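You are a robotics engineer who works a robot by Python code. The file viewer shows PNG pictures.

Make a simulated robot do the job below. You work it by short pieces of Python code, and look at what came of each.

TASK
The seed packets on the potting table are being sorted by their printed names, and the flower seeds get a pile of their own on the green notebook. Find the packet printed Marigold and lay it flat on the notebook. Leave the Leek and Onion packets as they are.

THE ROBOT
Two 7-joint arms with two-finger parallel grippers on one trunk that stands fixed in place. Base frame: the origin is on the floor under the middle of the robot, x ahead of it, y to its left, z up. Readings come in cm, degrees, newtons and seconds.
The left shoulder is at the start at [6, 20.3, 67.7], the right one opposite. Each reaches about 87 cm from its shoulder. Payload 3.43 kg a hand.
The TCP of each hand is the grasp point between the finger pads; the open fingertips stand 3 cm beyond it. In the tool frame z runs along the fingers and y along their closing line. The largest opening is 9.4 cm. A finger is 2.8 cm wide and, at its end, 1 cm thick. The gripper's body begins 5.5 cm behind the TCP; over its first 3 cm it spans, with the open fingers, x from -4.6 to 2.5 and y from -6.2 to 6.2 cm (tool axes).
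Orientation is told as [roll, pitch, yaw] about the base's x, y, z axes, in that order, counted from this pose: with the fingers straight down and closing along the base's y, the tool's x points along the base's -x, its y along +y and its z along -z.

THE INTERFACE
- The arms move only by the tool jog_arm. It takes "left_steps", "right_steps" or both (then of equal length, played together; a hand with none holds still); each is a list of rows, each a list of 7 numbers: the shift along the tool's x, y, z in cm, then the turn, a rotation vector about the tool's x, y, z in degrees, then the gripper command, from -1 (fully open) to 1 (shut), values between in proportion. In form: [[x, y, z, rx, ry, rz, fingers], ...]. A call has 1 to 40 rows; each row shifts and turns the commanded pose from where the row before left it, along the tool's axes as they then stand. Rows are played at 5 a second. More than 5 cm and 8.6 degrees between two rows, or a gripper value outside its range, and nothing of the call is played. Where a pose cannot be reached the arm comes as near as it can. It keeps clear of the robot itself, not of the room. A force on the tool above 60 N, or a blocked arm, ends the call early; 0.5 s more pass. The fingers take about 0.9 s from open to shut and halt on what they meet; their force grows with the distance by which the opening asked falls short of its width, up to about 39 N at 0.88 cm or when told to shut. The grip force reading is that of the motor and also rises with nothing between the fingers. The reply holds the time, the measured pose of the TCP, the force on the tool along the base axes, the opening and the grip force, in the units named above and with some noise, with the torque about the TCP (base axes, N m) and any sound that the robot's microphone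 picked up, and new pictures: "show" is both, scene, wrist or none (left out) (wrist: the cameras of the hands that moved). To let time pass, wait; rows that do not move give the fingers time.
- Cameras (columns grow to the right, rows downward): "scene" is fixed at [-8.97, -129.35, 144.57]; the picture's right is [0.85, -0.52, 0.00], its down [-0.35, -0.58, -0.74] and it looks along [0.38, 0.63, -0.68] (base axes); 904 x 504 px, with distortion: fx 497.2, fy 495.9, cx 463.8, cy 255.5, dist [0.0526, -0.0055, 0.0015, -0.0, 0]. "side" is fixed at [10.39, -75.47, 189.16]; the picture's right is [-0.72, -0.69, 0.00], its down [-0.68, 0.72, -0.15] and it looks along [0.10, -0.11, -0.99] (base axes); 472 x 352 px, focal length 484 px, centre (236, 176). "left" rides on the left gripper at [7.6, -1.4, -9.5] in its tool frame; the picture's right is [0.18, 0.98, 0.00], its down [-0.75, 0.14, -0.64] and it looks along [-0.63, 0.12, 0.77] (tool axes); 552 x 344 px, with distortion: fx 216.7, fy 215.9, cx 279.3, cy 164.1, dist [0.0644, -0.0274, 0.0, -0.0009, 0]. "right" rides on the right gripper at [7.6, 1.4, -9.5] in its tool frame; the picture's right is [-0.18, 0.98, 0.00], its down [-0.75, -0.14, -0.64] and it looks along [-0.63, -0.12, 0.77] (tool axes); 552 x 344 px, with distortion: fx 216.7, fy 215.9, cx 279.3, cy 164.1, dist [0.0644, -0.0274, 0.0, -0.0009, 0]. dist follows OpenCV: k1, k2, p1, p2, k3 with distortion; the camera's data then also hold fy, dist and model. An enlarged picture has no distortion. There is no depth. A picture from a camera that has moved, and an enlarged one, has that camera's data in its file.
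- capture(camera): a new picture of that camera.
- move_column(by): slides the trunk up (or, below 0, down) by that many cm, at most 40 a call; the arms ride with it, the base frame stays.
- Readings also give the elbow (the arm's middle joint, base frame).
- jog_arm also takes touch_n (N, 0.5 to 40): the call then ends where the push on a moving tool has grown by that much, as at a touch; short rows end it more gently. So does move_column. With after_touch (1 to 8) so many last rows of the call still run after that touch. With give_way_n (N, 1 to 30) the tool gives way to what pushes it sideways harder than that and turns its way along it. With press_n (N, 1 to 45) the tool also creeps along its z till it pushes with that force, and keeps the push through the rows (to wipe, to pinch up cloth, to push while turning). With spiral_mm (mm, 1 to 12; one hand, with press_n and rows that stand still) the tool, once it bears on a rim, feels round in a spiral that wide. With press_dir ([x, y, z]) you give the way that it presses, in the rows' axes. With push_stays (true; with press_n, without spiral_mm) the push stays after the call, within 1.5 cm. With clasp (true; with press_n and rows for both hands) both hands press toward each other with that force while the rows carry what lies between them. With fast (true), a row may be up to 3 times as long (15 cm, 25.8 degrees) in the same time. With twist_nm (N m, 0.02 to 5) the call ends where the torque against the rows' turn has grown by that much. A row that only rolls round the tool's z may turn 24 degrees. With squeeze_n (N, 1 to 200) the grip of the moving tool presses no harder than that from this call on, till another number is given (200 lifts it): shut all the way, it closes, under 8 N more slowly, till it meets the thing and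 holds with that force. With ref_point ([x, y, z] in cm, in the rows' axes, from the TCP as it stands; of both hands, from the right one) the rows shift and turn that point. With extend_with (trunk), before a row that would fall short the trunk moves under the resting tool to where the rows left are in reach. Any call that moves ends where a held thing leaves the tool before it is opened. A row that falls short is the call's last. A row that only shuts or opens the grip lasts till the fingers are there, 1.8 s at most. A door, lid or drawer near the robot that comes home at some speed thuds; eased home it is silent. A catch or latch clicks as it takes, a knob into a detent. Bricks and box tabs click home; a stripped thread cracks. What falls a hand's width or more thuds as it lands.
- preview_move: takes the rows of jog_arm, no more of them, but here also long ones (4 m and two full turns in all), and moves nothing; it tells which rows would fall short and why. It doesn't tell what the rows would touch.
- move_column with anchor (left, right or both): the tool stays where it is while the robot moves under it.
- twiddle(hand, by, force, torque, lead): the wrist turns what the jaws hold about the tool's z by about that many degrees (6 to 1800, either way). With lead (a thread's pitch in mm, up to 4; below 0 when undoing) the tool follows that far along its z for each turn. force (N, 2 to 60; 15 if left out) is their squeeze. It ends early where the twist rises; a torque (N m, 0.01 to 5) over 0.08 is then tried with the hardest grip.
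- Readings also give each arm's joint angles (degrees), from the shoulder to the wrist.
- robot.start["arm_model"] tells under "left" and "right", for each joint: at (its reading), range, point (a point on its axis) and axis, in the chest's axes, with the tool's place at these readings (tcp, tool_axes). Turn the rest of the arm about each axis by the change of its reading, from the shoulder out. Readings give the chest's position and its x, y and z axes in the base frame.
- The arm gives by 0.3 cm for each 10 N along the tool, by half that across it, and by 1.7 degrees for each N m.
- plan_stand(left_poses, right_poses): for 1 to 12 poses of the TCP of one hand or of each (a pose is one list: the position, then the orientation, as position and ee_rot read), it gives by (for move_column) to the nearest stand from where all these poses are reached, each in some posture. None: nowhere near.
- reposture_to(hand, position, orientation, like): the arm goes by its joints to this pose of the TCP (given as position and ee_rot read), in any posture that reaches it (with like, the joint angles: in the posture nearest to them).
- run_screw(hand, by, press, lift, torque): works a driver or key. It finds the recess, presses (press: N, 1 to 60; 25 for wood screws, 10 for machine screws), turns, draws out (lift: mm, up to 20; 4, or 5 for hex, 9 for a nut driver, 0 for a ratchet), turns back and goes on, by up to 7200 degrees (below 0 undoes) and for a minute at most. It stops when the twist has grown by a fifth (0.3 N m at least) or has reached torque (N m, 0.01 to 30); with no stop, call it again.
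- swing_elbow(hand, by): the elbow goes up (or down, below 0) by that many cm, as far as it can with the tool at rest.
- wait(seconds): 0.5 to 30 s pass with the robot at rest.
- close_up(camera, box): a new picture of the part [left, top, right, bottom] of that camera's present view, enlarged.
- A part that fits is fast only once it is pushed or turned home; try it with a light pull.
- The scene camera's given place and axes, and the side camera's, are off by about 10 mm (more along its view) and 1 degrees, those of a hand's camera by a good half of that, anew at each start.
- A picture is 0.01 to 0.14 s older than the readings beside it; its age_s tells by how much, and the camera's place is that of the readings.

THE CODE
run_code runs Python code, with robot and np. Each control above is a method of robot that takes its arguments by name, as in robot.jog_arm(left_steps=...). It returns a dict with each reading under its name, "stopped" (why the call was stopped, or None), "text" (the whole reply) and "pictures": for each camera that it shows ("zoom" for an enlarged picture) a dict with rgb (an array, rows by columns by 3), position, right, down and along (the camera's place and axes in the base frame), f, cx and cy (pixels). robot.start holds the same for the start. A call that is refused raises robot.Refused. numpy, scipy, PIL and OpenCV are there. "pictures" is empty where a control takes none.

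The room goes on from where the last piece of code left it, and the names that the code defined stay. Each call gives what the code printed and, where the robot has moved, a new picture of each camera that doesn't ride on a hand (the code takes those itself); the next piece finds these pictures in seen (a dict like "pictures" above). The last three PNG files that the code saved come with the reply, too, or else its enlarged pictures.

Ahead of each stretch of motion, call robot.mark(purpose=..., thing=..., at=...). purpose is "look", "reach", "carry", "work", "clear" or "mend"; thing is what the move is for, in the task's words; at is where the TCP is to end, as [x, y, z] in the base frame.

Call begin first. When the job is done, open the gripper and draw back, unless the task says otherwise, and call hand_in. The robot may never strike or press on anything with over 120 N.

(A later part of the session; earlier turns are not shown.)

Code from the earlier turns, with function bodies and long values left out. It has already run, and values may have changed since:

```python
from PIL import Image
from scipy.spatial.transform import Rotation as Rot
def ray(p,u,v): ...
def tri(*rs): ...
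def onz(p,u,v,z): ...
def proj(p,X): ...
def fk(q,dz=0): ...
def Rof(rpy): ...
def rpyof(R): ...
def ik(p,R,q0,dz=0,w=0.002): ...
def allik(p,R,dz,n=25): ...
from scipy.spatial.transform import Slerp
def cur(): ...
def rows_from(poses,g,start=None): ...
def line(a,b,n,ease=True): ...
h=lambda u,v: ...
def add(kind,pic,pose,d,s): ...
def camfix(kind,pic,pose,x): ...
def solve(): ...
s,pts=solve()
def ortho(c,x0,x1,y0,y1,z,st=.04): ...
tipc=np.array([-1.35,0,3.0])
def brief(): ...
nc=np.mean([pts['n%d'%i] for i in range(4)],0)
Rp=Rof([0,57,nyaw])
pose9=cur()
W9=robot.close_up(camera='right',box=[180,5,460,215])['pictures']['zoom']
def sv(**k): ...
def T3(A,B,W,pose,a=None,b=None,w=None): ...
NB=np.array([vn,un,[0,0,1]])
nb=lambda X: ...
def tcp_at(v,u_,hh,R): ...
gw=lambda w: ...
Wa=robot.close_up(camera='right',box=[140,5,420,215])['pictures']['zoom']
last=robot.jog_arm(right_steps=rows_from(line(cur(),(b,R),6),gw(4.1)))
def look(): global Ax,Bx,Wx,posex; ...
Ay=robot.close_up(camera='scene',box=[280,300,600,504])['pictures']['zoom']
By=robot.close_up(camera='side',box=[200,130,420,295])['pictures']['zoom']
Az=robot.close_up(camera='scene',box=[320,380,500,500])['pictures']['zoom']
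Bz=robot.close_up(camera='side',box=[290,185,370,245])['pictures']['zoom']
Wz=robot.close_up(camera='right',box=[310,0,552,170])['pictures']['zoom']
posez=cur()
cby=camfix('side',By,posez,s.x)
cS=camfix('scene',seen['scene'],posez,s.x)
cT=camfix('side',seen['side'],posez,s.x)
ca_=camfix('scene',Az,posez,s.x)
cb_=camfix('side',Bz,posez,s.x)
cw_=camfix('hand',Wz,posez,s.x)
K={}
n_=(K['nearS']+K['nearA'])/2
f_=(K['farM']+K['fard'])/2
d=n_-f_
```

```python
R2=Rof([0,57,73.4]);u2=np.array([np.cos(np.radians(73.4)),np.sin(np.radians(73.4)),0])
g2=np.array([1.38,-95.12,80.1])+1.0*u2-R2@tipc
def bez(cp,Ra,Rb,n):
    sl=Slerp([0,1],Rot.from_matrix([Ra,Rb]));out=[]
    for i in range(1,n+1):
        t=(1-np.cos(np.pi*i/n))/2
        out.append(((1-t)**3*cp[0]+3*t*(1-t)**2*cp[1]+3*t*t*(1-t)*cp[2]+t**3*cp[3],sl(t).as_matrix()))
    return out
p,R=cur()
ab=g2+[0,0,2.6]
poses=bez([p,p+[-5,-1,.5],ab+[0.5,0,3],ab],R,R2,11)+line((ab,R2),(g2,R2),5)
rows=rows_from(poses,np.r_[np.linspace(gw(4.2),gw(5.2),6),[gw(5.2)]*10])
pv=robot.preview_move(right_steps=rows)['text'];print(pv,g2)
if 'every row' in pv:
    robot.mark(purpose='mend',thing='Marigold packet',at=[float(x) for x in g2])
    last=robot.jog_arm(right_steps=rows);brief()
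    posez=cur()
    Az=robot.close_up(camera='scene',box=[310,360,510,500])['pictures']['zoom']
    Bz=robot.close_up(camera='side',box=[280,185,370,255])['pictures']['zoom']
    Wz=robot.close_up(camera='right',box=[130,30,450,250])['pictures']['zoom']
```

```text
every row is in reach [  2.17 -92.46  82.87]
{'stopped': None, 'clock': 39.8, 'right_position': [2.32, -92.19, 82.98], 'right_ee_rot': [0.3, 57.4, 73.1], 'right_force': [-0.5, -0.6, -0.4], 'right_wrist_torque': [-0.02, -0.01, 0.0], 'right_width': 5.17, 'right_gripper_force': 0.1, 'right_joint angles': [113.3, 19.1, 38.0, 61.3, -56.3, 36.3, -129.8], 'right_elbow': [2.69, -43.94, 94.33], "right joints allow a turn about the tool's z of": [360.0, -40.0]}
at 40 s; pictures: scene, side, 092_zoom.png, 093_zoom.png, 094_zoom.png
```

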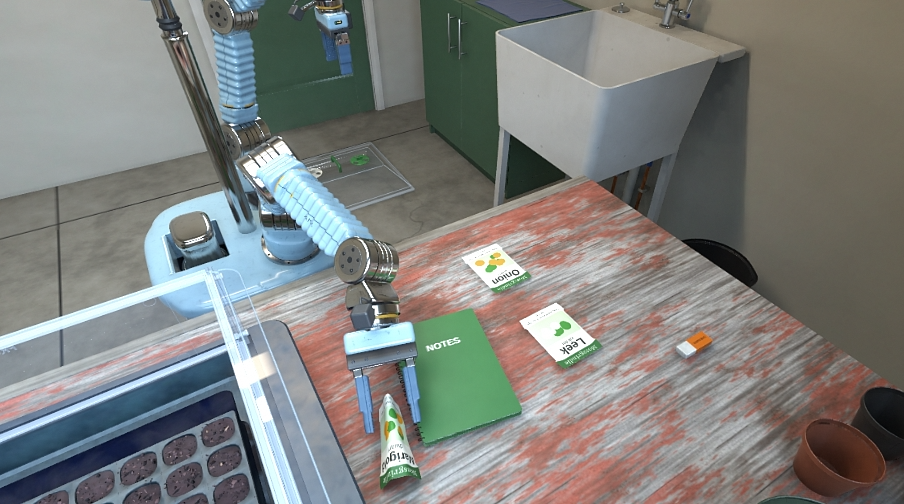

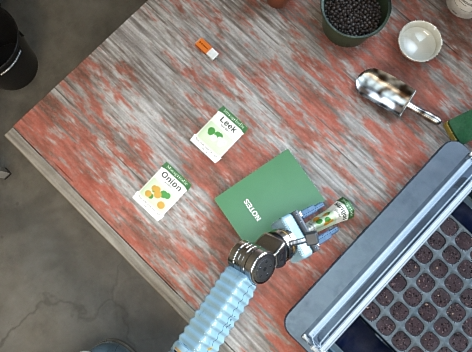

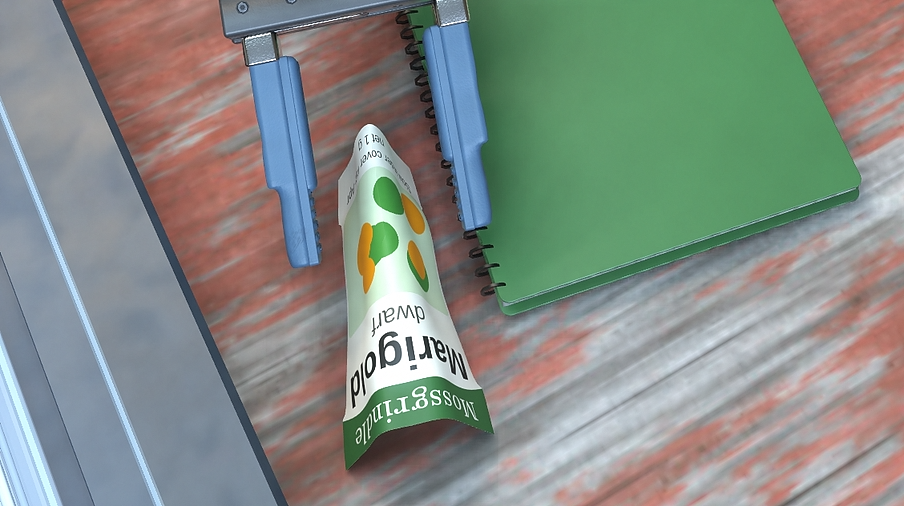

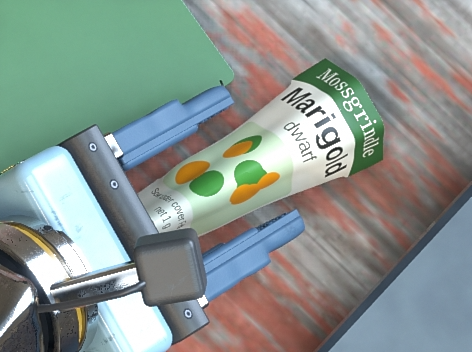

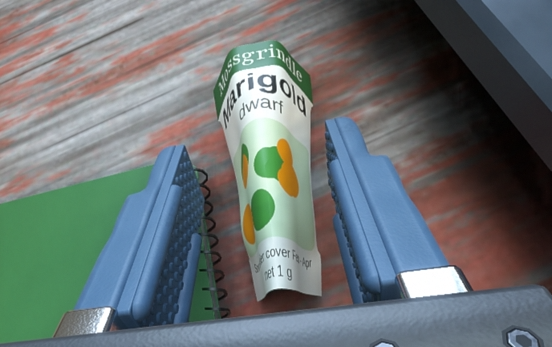

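```python
p,R=cur()
ps=[p+[-.05,-.05,-.1],p+[-.12,-.15,-.3],p+[-.2,-.25,-.55],p+[-.2,-.3,-.75],p+[-.2,-.3,-.75],p+[-.2,-.3,-.75]]
last=robot.jog_arm(right_steps=rows_from([(a,R) for a in ps],[gw(w) for w in (4.2,3.5,3.1,2.7,2.35,2.0)]));brief()
pose_g2=cur()
Wg=robot.close_up(camera='right',box=[130,30,450,250])['pictures']['zoom']
p,R=cur()
robot.mark(purpose='mend',thing='Marigold packet',at=[float(x) for x in p+[0.3,1,3.8]])
last=robot.jog_arm(right_steps=rows_from(line((p,R),(p+[0.3,1,3.8],R),6),gw(2.0)));brief()
posez=cur()
Az=robot.close_up(camera='scene',box=[310,340,530,500])['pictures']['zoom']
Wz=robot.close_up(camera='right',box=[130,30,450,250])['pictures']['zoom']
```

```text
{'stopped': None, 'clock': 42.2, 'right_position': [2.04, -92.59, 82.2], 'right_ee_rot': [0.5, 57.1, 73.3], 'right_force': [0.3, 0.2, -0.6], 'right_mean force': [-0.15, -0.07, -0.12], 'right_wrist_torque': [-0.01, -0.01, -0.01], 'right_width': 1.9, 'right_gripper_force': 0.1, 'right_joint angles': [112.8, 20.1, 37.6, 60.8, -56.7, 36.1, -129.8], 'right_elbow': [2.21, -44.51, 94.17], "right joints allow a turn about the tool's z of": [360.0, -40.0]}
{'stopped': None, 'clock': 43.7, 'right_position': [2.26, -91.55, 86.1], 'right_ee_rot': [0.3, 57.2, 73.4], 'right_force': [-0.4, 0.4, 0.5], 'right_wrist_torque': [-0.01, -0.02, 0.01], 'right_width': 1.9, 'right_gripper_force': 0.4, 'right_joint angles': [114.1, 17.7, 39.5, 57.9, -51.8, 39.9, -135.2], 'right_elbow': [2.56, -43.77, 95.13], "right joints allow a turn about the tool's z of": [320.0, -40.0]}
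at 44 s; pictures: scene, side, 097_zoom.png, 099_zoom.png, 100_zoom.png
```

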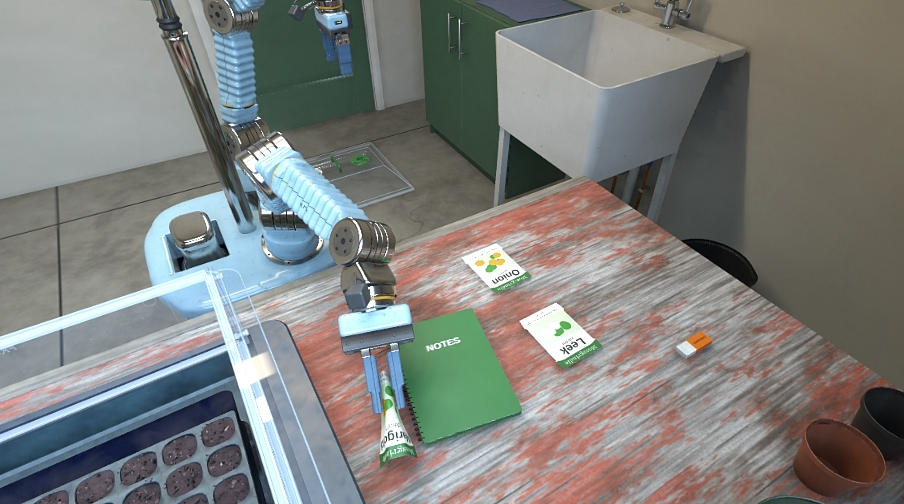

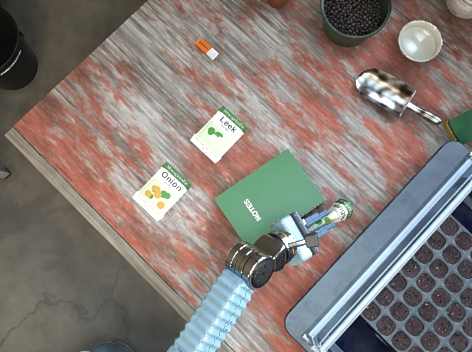

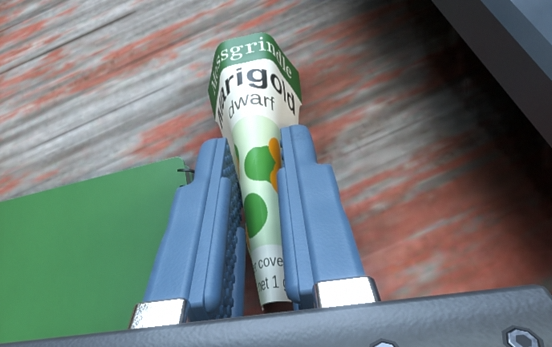

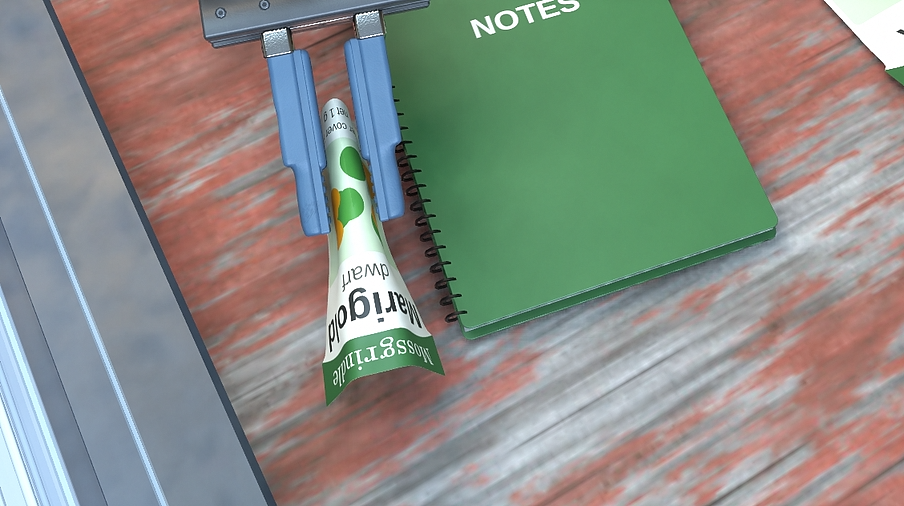

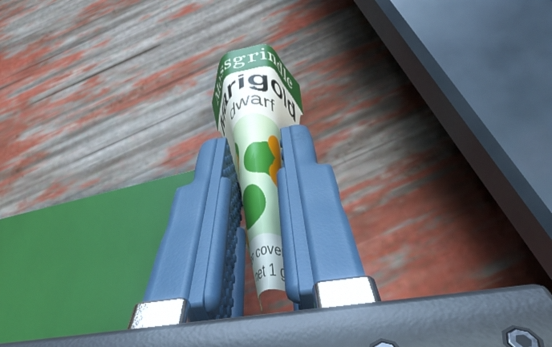

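```python
p,R=cur();e=tcp_at(0.3,2.0,0,Rp);e[2]=83.6
rows=rows_from(bez([p,p+[4,2,1.5],e+[-.5,-.3,4.5],e],R,Rp,15),gw(2.0))
pv=robot.preview_move(right_steps=rows)['text'];print(pv,e)
if 'every row' in pv:
    robot.mark(purpose='carry',thing='Marigold packet',at=[float(x) for x in e])
    last=robot.jog_arm(right_steps=rows);brief()
    robot.mark(purpose='clear',thing='Marigold packet',at=[float(x) for x in e])
    last=robot.jog_arm(right_steps=[[0,0,0,0,0,0,gw(w)] for w in (2.6,3.3,4.2,5.2)]);brief()
    look()
```

```text
every row is in reach [ 15.02 -85.27  83.6 ]
{'stopped': None, 'clock': 47.1, 'right_position': [15.17, -85.34, 83.53], 'right_ee_rot': [-0.3, 57.1, 78.3], 'right_force': [1.1, 0.6, -0.9], 'right_wrist_torque': [0.02, -0.02, 0.0], 'right_width': 1.9, 'right_gripper_force': 0.3, 'right_joint angles': [102.9, 7.2, 36.4, 78.7, -64.3, 37.4, -113.5], 'right_elbow': [6.58, -38.95, 98.92], "right joints allow a turn about the tool's z of": [280.0, -60.0]}
{'stopped': None, 'clock': 48.4, 'right_position': [15.22, -85.37, 83.54], 'right_ee_rot': [0.3, 57.0, 78.7], 'right_force': [-1.1, 1.3, 0.4], 'right_mean force': [0.06, -0.08, -0.06], 'right_wrist_torque': [-0.02, -0.03, 0.01], 'right_width': 5.17, 'right_gripper_force': 0.0, 'right_joint angles': [102.7, 7.4, 36.4, 78.4, -64.2, 37.8, -113.9], 'right_elbow': [6.34, -39.13, 98.47], "right joints allow a turn about the tool's z of": [280.0, -60.0]}
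at 49 s; pictures: scene, side, Ax.png, Wx.png, Bx.png
```

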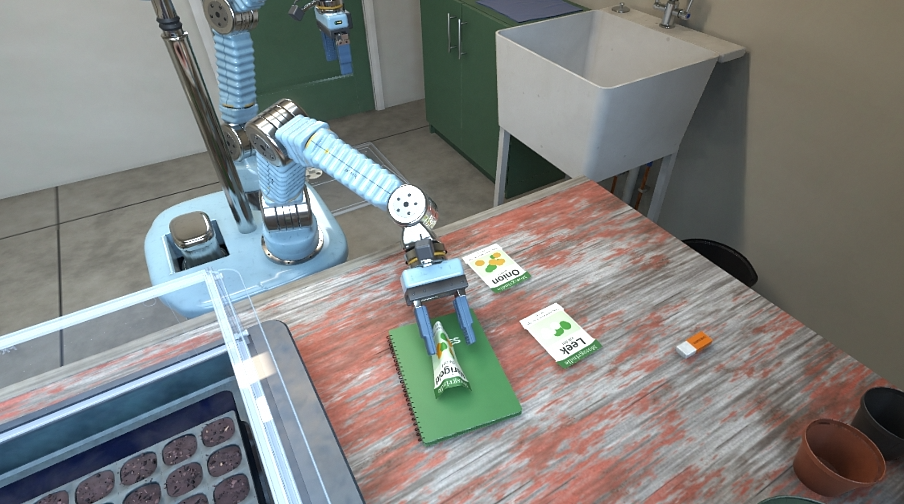

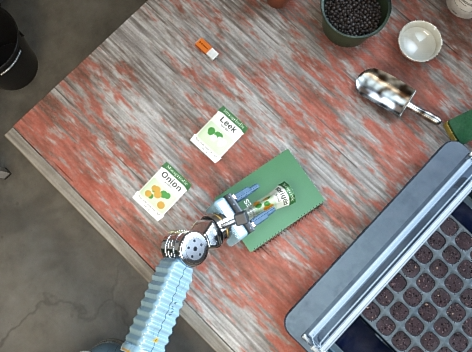

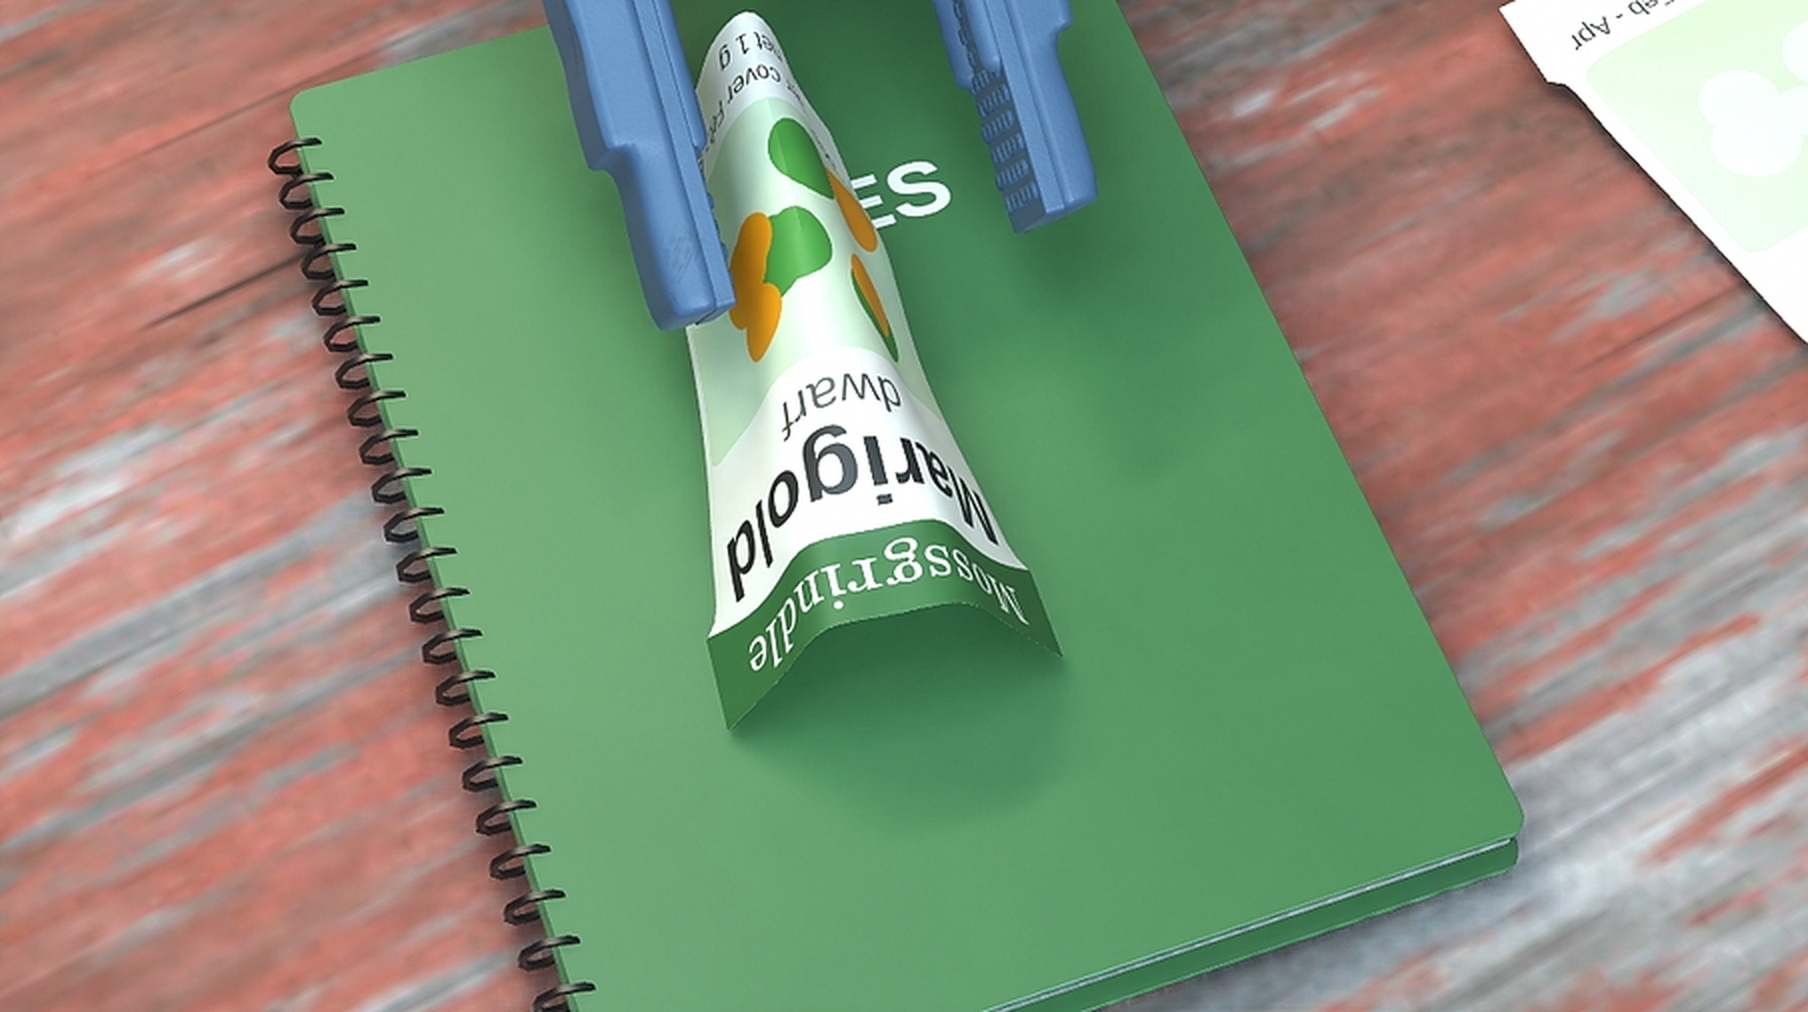

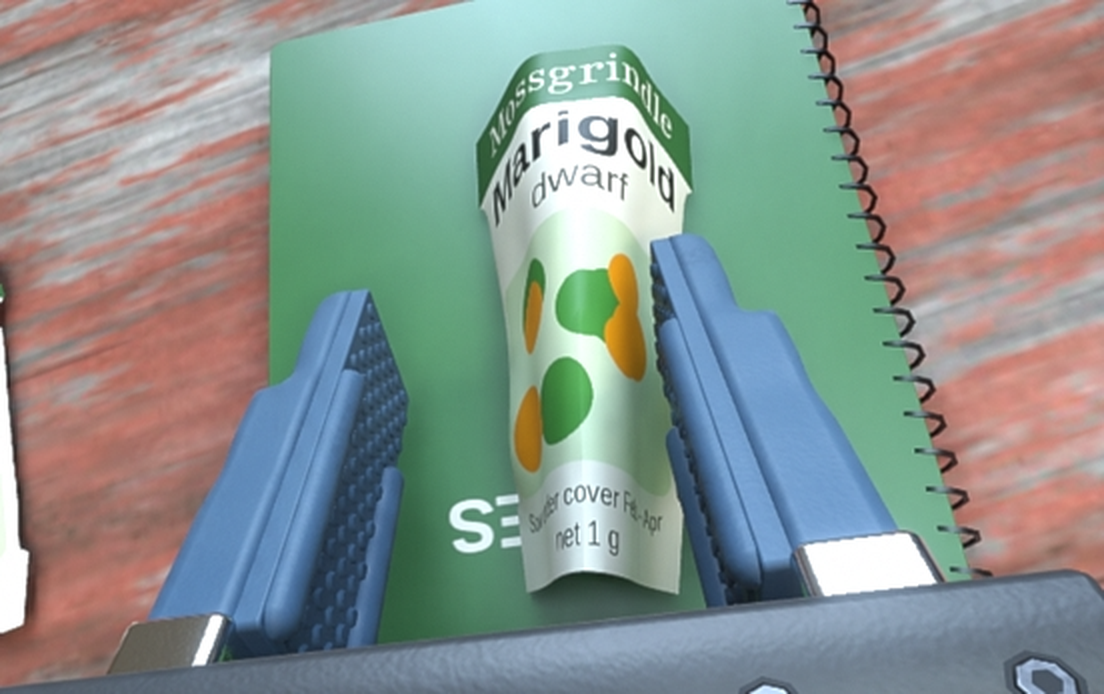

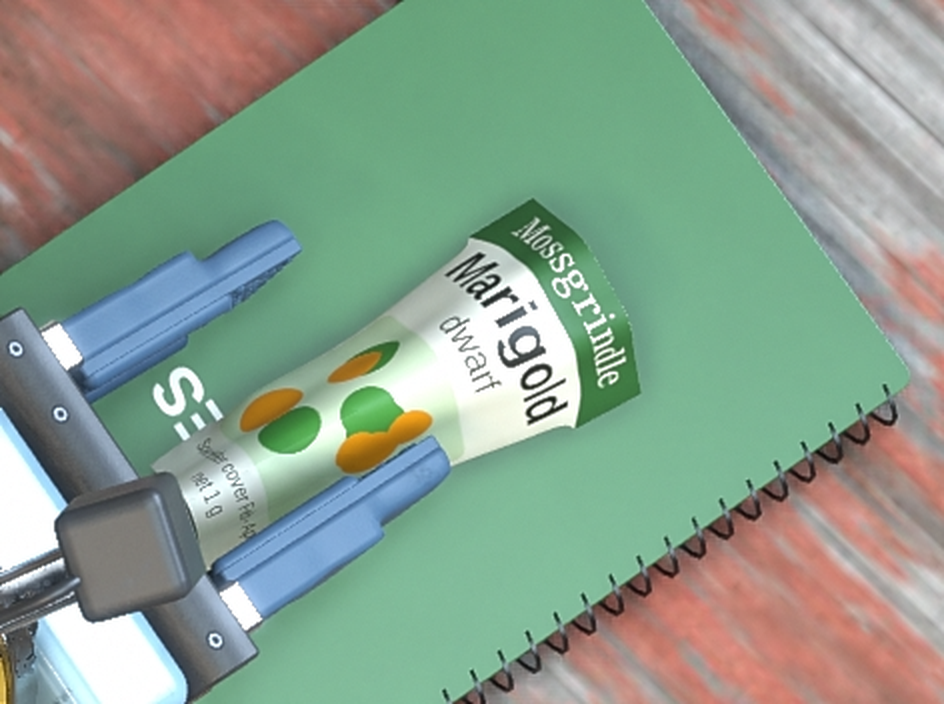

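```python
def meas(lst):
    out={}
    for nm,a,b,w in lst:
        X,r=T3(Ax,Bx,Wx,posex,a,b,w);out[nm]=nb(X);print(nm,nb(X),r)
    return out
o=meas([('farM',(1063,658),(533,198),(475,145)),('fard',(729,731),(641,393),(689,123)),('nearS',None,(151,466),(527,595)),('ridge near',(745,12),None,(587,571)),('ridge far',(890,612),(612,280),(580,47)),('fing+',(735,303),(434,436),(651,241)),('fing-',(1046,218),(302,248),(368,290))])
p,R=cur()
for y in(-2.58,2.58): print(nb(p+R@[-1.35,y,3]),nb(p+R@[1.35,y,3]))
a_=robot.close_up(camera='scene',box=[410,315,480,375]);w_=robot.close_up(camera='right',box=[280,95,380,230]);b_=robot.close_up(camera='side',box=[238,195,288,230])
```

```text
farM [ 1.46 -5.24  0.1 ] [0.14, 0.12, 0.25]
fard [-3.93 -4.65  0.14] [0.11, 0.11, 0.22]
nearS [ 1.77  5.88 -5.03] [0.0, 0.0]
ridge near [-0.19  6.12  4.  ] [0.18, 0.18]
ridge far [-1.4  -5.15  2.73] [0.14, 0.17, 0.28]
fing+ [-2.06  0.53  3.79] [0.1, 0.1, 0.2]
fing- [3.31 0.49 3.6 ] [0.11, 0.16, 0.26]
[3.08 1.93 1.5 ] [3.09 0.46 3.76]
[-2.08  1.95  1.51] [-2.07  0.48  3.78]
at 49 s; pictures: 109_zoom.png, 110_zoom.png, 111_zoom.png
```

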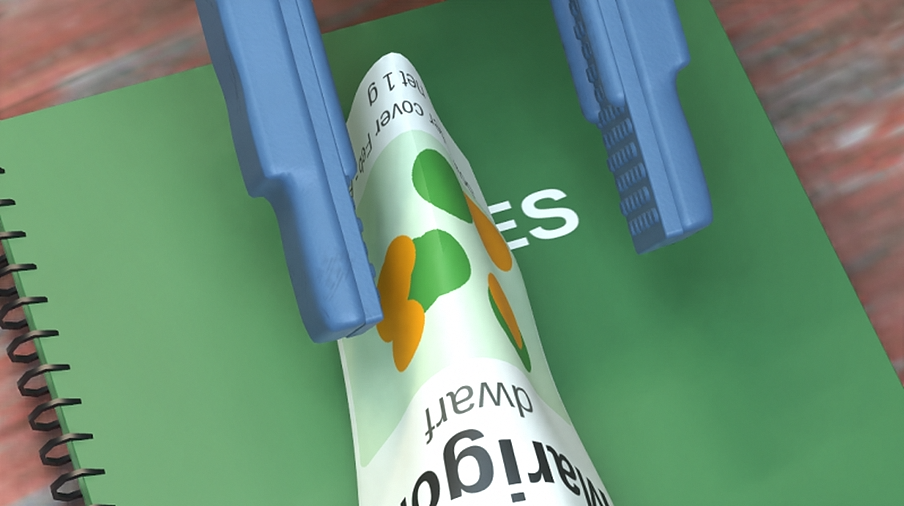

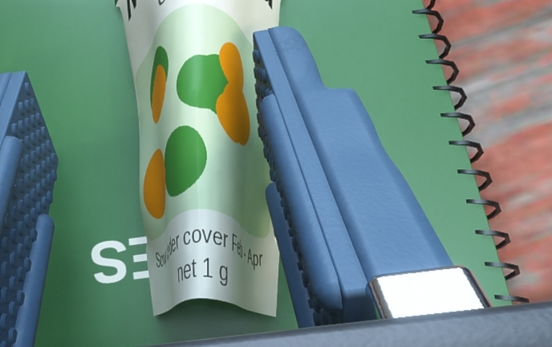

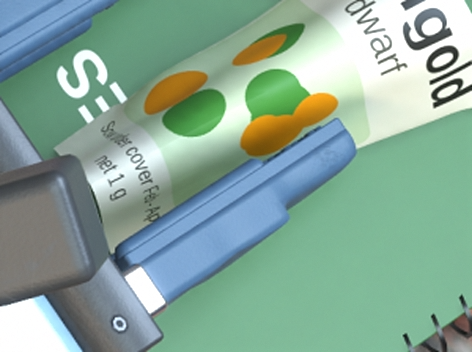

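```python
ca_=camfix('scene',Ax,posex,s.x);cb_=camfix('side',Bx,posex,s.x);cw_=camfix('hand',Wx,posex,s.x)
pe=(np.array([14.1,-88.95,87.02]),Rof([-0.3,56.9,78.4]))
ce_=dict(cw_);dR=pe[1]@posex[1].T;ce_['position']=pe[0]+dR@(cw_['position']-posex[0])
for k in('right','down','along'): ce_[k]=dR@cw_[k]
for dz in (-1.2,0.1,1.5,3):
    z=nc[2]+dz
    a=[nb(onz(ca_,*h(*q_),z)) for q_ in [(615,545),(440,575)]];w=[nb(onz(ce_,*h(*q_),z)) for q_ in [(828,389),(941,381),(727,55)]];b=[nb(onz(cb_,*h(*q_),z)) for q_ in [(700,611),(756,712)]]
    print(dz,'scene',a,'\n  hand',w,np.linalg.norm(w[0]-w[2]),'\n  side',b)
print('final',nb(K['nearS']),nb(K['nearA']),nb(K['farM']))
print('now',[nb(onz(cw_,*h(*q_),nc[2]+.2)) for q_ in [(527,595),(679,595)]])
import os;print(sorted(os.listdir('.'))[-40:])
```

```text
-1.2 scene [array([-4.36,  0.07, -1.2 ]), array([-7.25,  0.49, -1.2 ])] 
  hand [array([-7.74, -2.48, -1.2 ]), array([-10.7 ,  -2.25,  -1.2 ]), array([ -7.2 , -14.49,  -1.2 ])] 12.027992123772071 
  side [array([-8.97, -2.96, -1.2 ]), array([-11.73,  -2.66,  -1.2 ])]
0.1 scene [array([-4.54, -0.78,  0.1 ]), array([-7.38, -0.37,  0.1 ])] 
  hand [array([-7.31, -2.09,  0.1 ]), array([-10.07,  -1.88,   0.1 ]), array([ -6.81, -13.31,   0.1 ])] 11.22684168641711 
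  side [array([-8.93, -2.78,  0.1 ]), array([-11.66,  -2.48,   0.1 ])]
1.5 scene [array([-4.75, -1.71,  1.5 ]), array([-7.52, -1.31,  1.5 ])] 
  hand [array([-6.84, -1.68,  1.5 ]), array([-9.4 , -1.48,  1.5 ]), array([ -6.38, -12.03,   1.5 ])] 10.364064292342514 
  side [array([-8.89, -2.59,  1.5 ]), array([-11.58,  -2.29,   1.5 ])]
3 scene [array([-4.96, -2.69,  3.  ]), array([-7.67, -2.31,  3.  ])] 
  hand [array([-6.35, -1.24,  3.  ]), array([-8.67, -1.06,  3.  ]), array([ -5.93, -10.67,   3.  ])] 9.439659941548326 
  side [array([-8.84, -2.38,  3.  ]), array([-11.5 ,  -2.09,   3.  ])]
final [-9.19 -3.09 -1.02] [-11.94  -2.77  -0.83] [ -9.02 -14.45  -1.03]
now [array([1.09, 6.19, 0.2 ]), array([-1.98,  6.53,  0.2 ])]
['.link', '.mark', '.new', '.shown', 'A2.png', 'A3.png', 'A9.png', 'Ax.png', 'Ay.png', 'Az.png', 'B2.png', 'B3.png', 'B9.png', 'Bx.png', 'By.png', 'Bz.png', 'W2.png', 'W3.png', 'W9.png', 'Wa.png', 'Wx.png', 'Wz.png', 'd.png', 'e.png', 'now.json', 'pics', 'printed.txt', 'r.png', 'w1.png']
at 49 s; pictures: none, as the robot has not moved
```

```python
pa=(np.array([14.4,-88.16,82.47]),Rof([-0.2,57.1,78.5]))
cw_=camfix('hand',Wa,pa,s.x)
print([nb(onz(cw_,*q_,nc[2]+.1)) for q_ in [(266,322),(337,321),(232,86),(341,72)]])
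print(nb(pa[0]+pa[1]@[-1.35,2.12,3]))
cw_=camfix('hand',W9,pose9,s.x)
print([nb(onz(cw_,*h(*a),nc[2]+.1)) for a in [(547,652),(698,639),(425,171),(652,140)]],nb(pose9[0]+pose9[1]@[-1.35,4.67,3]))
```

```text
[array([1.23, 2.06, 0.1 ]), array([-1.44,  2.36,  0.1 ]), array([ 1.77, -9.37,  0.1 ]), array([-3.38, -8.9 ,  0.1 ])]
[-1.85 -0.96  0.44]
[array([-1.56,  4.03,  0.1 ]), array([-4.28,  4.11,  0.1 ]), array([-0.41, -7.32,  0.1 ]), array([-5.55, -6.98,  0.1 ])] [-4.68  0.49  0.52]
at 49 s; pictures: none, as the robot has not moved
```

```python
p,R=cur();e=p+[0,0,1.0]
robot.mark(purpose='clear',thing='Marigold packet',at=[float(x) for x in e])
last=robot.jog_arm(right_steps=rows_from(line((p,R),(e,R),4,False),[gw(w) for w in (5.5,5.8,6.1,6.4)]));brief()
look()
```

```text
{'stopped': None, 'clock': 49.8, 'right_position': [15.06, -85.32, 84.59], 'right_ee_rot': [-0.3, 56.9, 78.3], 'right_force': [-0.7, 0.8, 0.7], 'right_wrist_torque': [0.0, 0.0, 0.0], 'right_width': 6.41, 'right_gripper_force': 0.0, 'right_joint angles': [102.9, 7.0, 36.6, 77.1, -62.0, 38.5, -116.2], 'right_elbow': [6.44, -38.97, 98.82], "right joints allow a turn about the tool's z of": [290.0, -50.0]}
at 50 s; pictures: scene, side, Ax.png, Wx.png, Bx.png
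```

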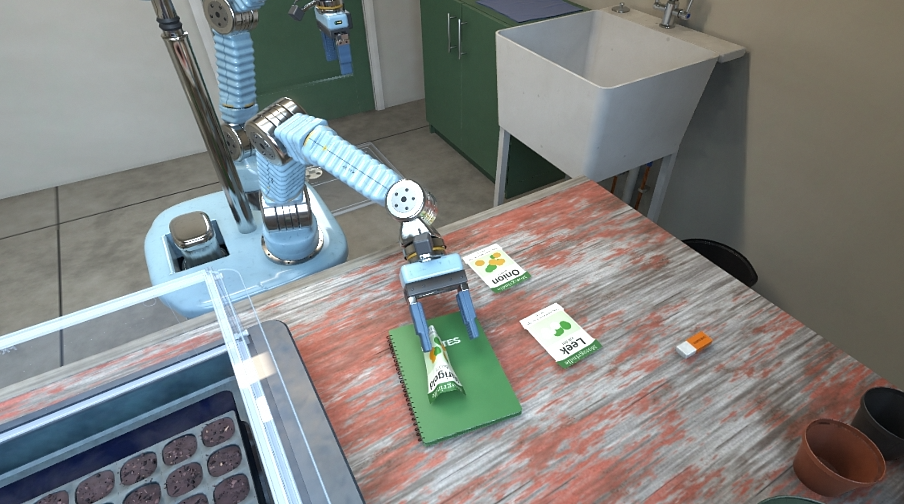

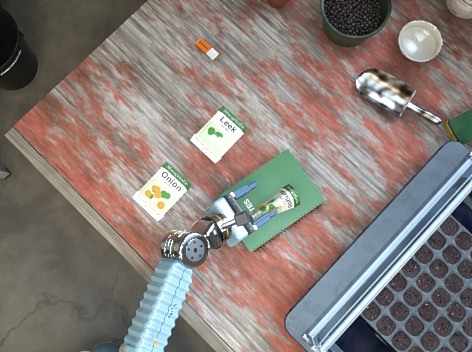

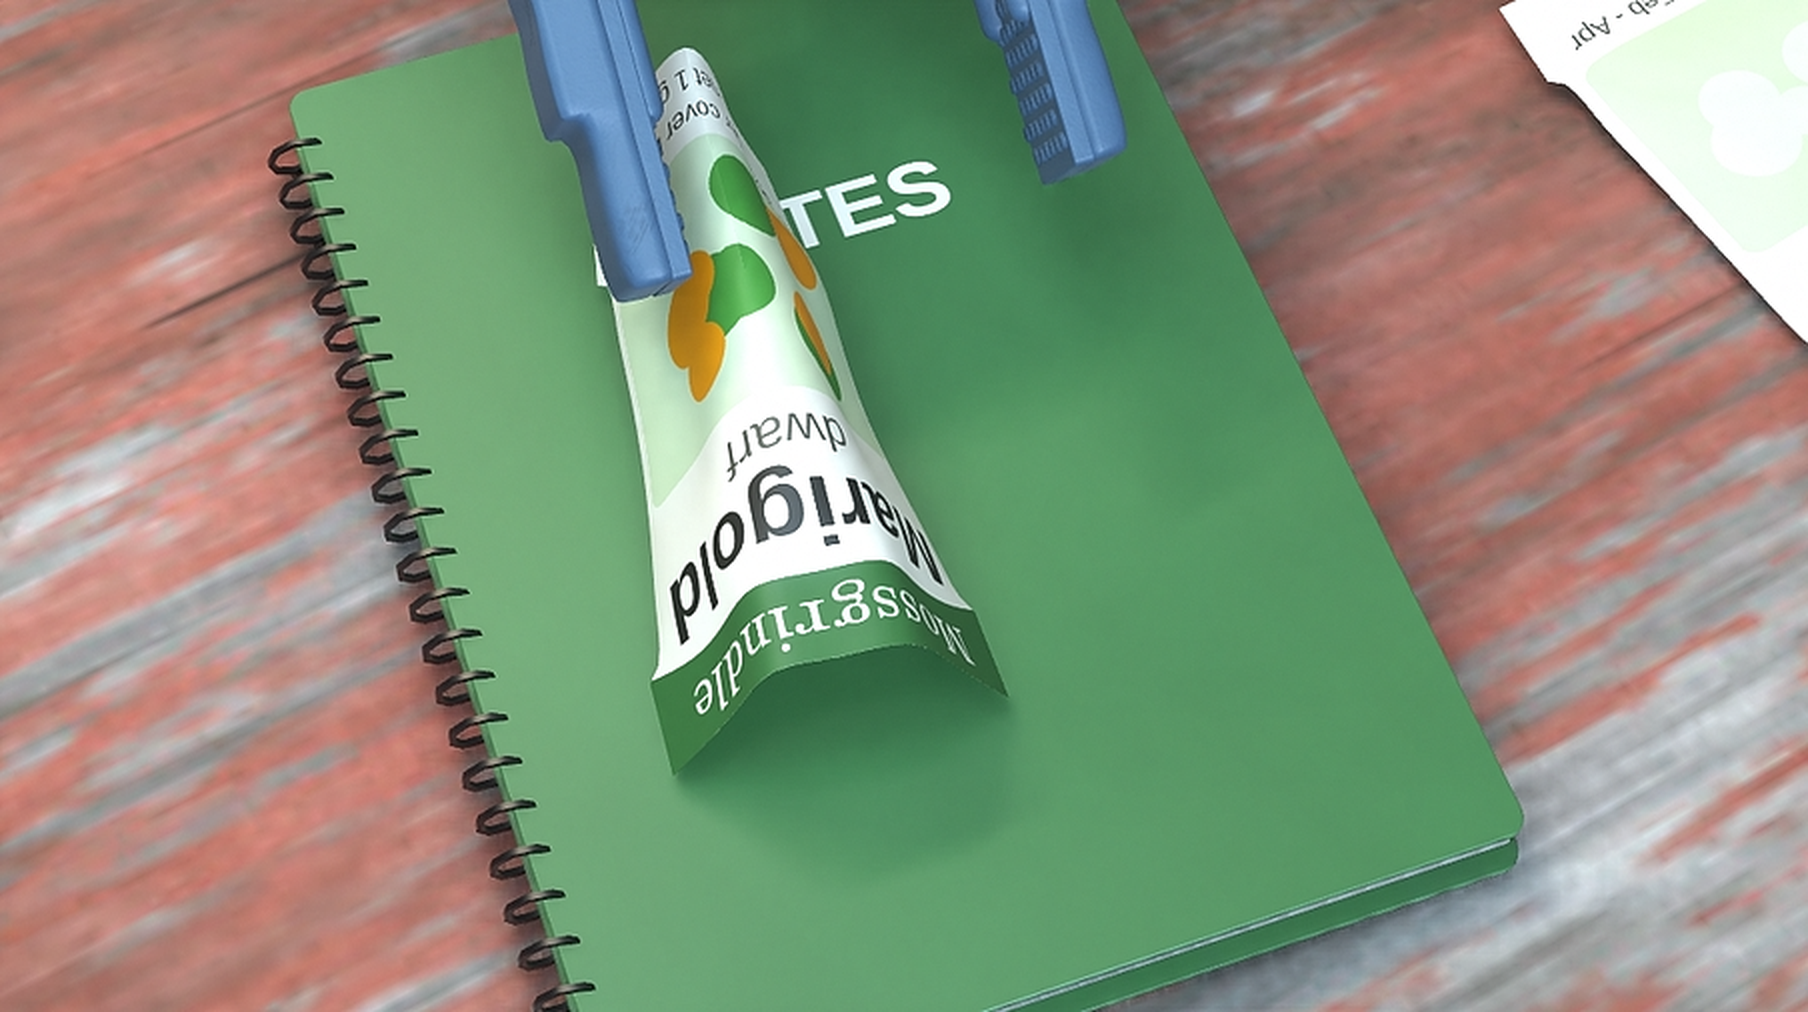

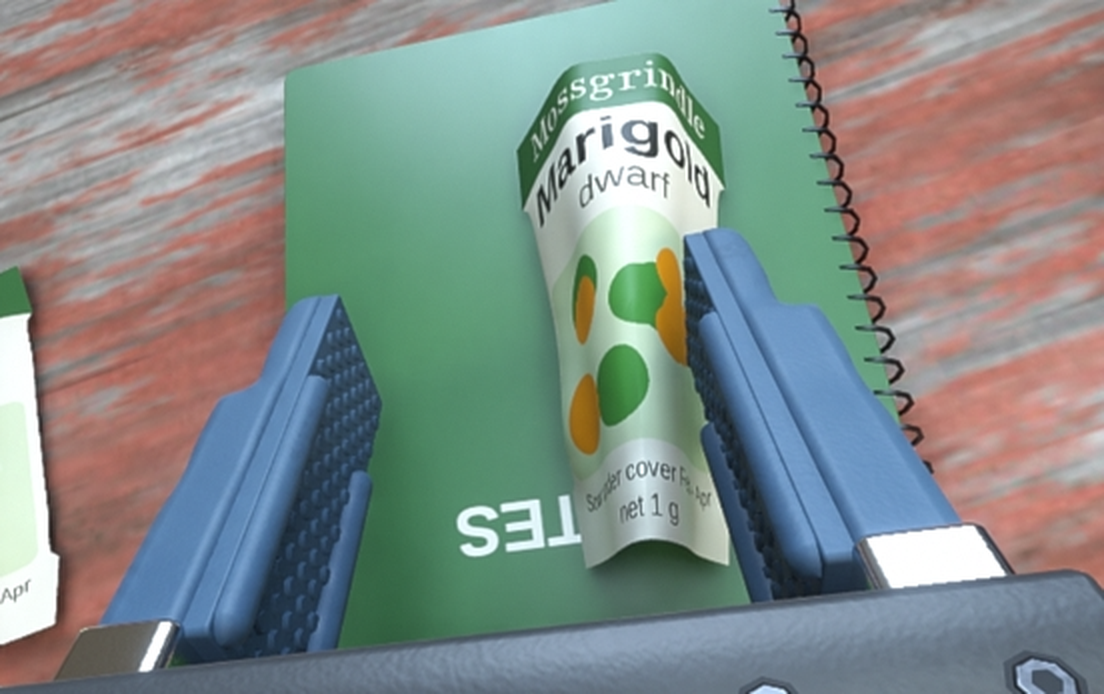

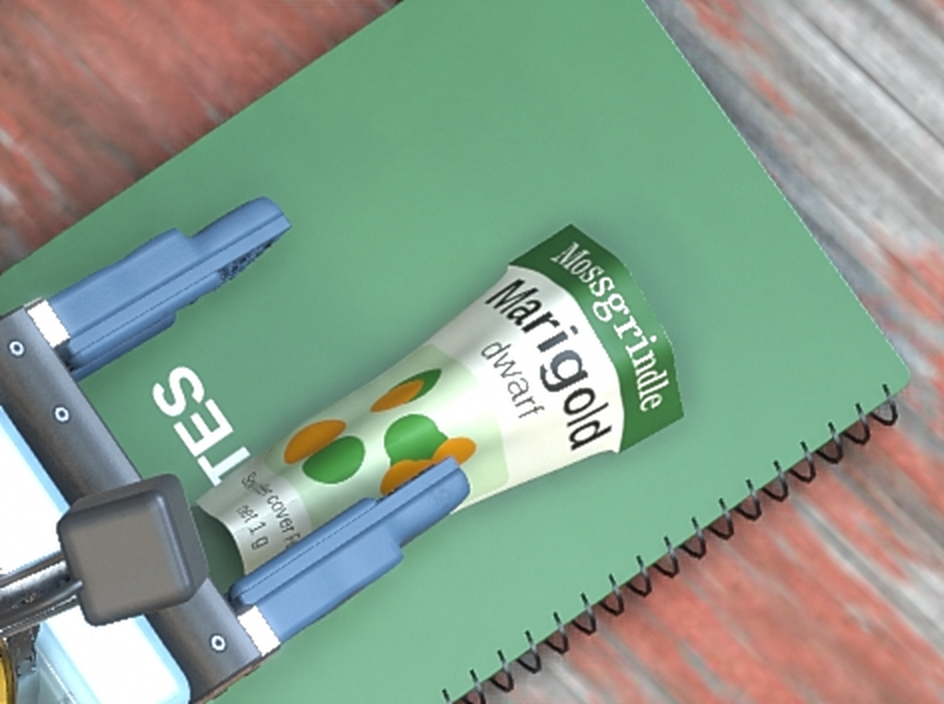

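```python
def corner():
    p,R=cur();return nb(p+R@tipc)
def go(path,ws,**k):
    p,R=cur()
    return robot.jog_arm(right_steps=rows_from([(nc+NB.T@np.array(c,float)-R@tipc,R) for c in path],[gw(w) for w in np.broadcast_to(ws,len(path))]),**k)
def at(c): return [float(x) for x in nc+NB.T@np.array(c,float)-cur()[1]@tipc]
c0=corner();print(c0)
c1=np.array([0.8,2.3,3.35])
robot.mark(purpose='mend',thing='Marigold packet',at=at(c1))
ts=np.linspace(0,1,9)[1:]
last=go([c0+(c1-c0)*[t,t,t*t] for t in ts],[5.7,5.0,4.3,3.6,3.0,2.5,2.05,1.65]);brief();print(corner())
look()
```

```text
[0.36 1.96 2.55]
{'stopped': None, 'clock': 53.5, 'right_position': [15.68, -85.03, 85.34], 'right_ee_rot': [0.2, 56.9, 78.4], 'right_force': [-0.4, 0.4, -0.2], 'right_wrist_torque': [0.01, 0.02, 0.02], 'right_width': 1.87, 'right_gripper_force': 0.0, 'right_joint angles': [101.9, 6.7, 36.8, 76.1, -61.8, 40.2, -116.7], 'right_elbow': [6.5, -38.67, 98.65], "right joints allow a turn about the tool's z of": [290.0, -50.0]}
[0.88 2.37 3.3 ]
at 54 s; pictures: scene, side, Ax.png, Wx.png, Bx.png
```

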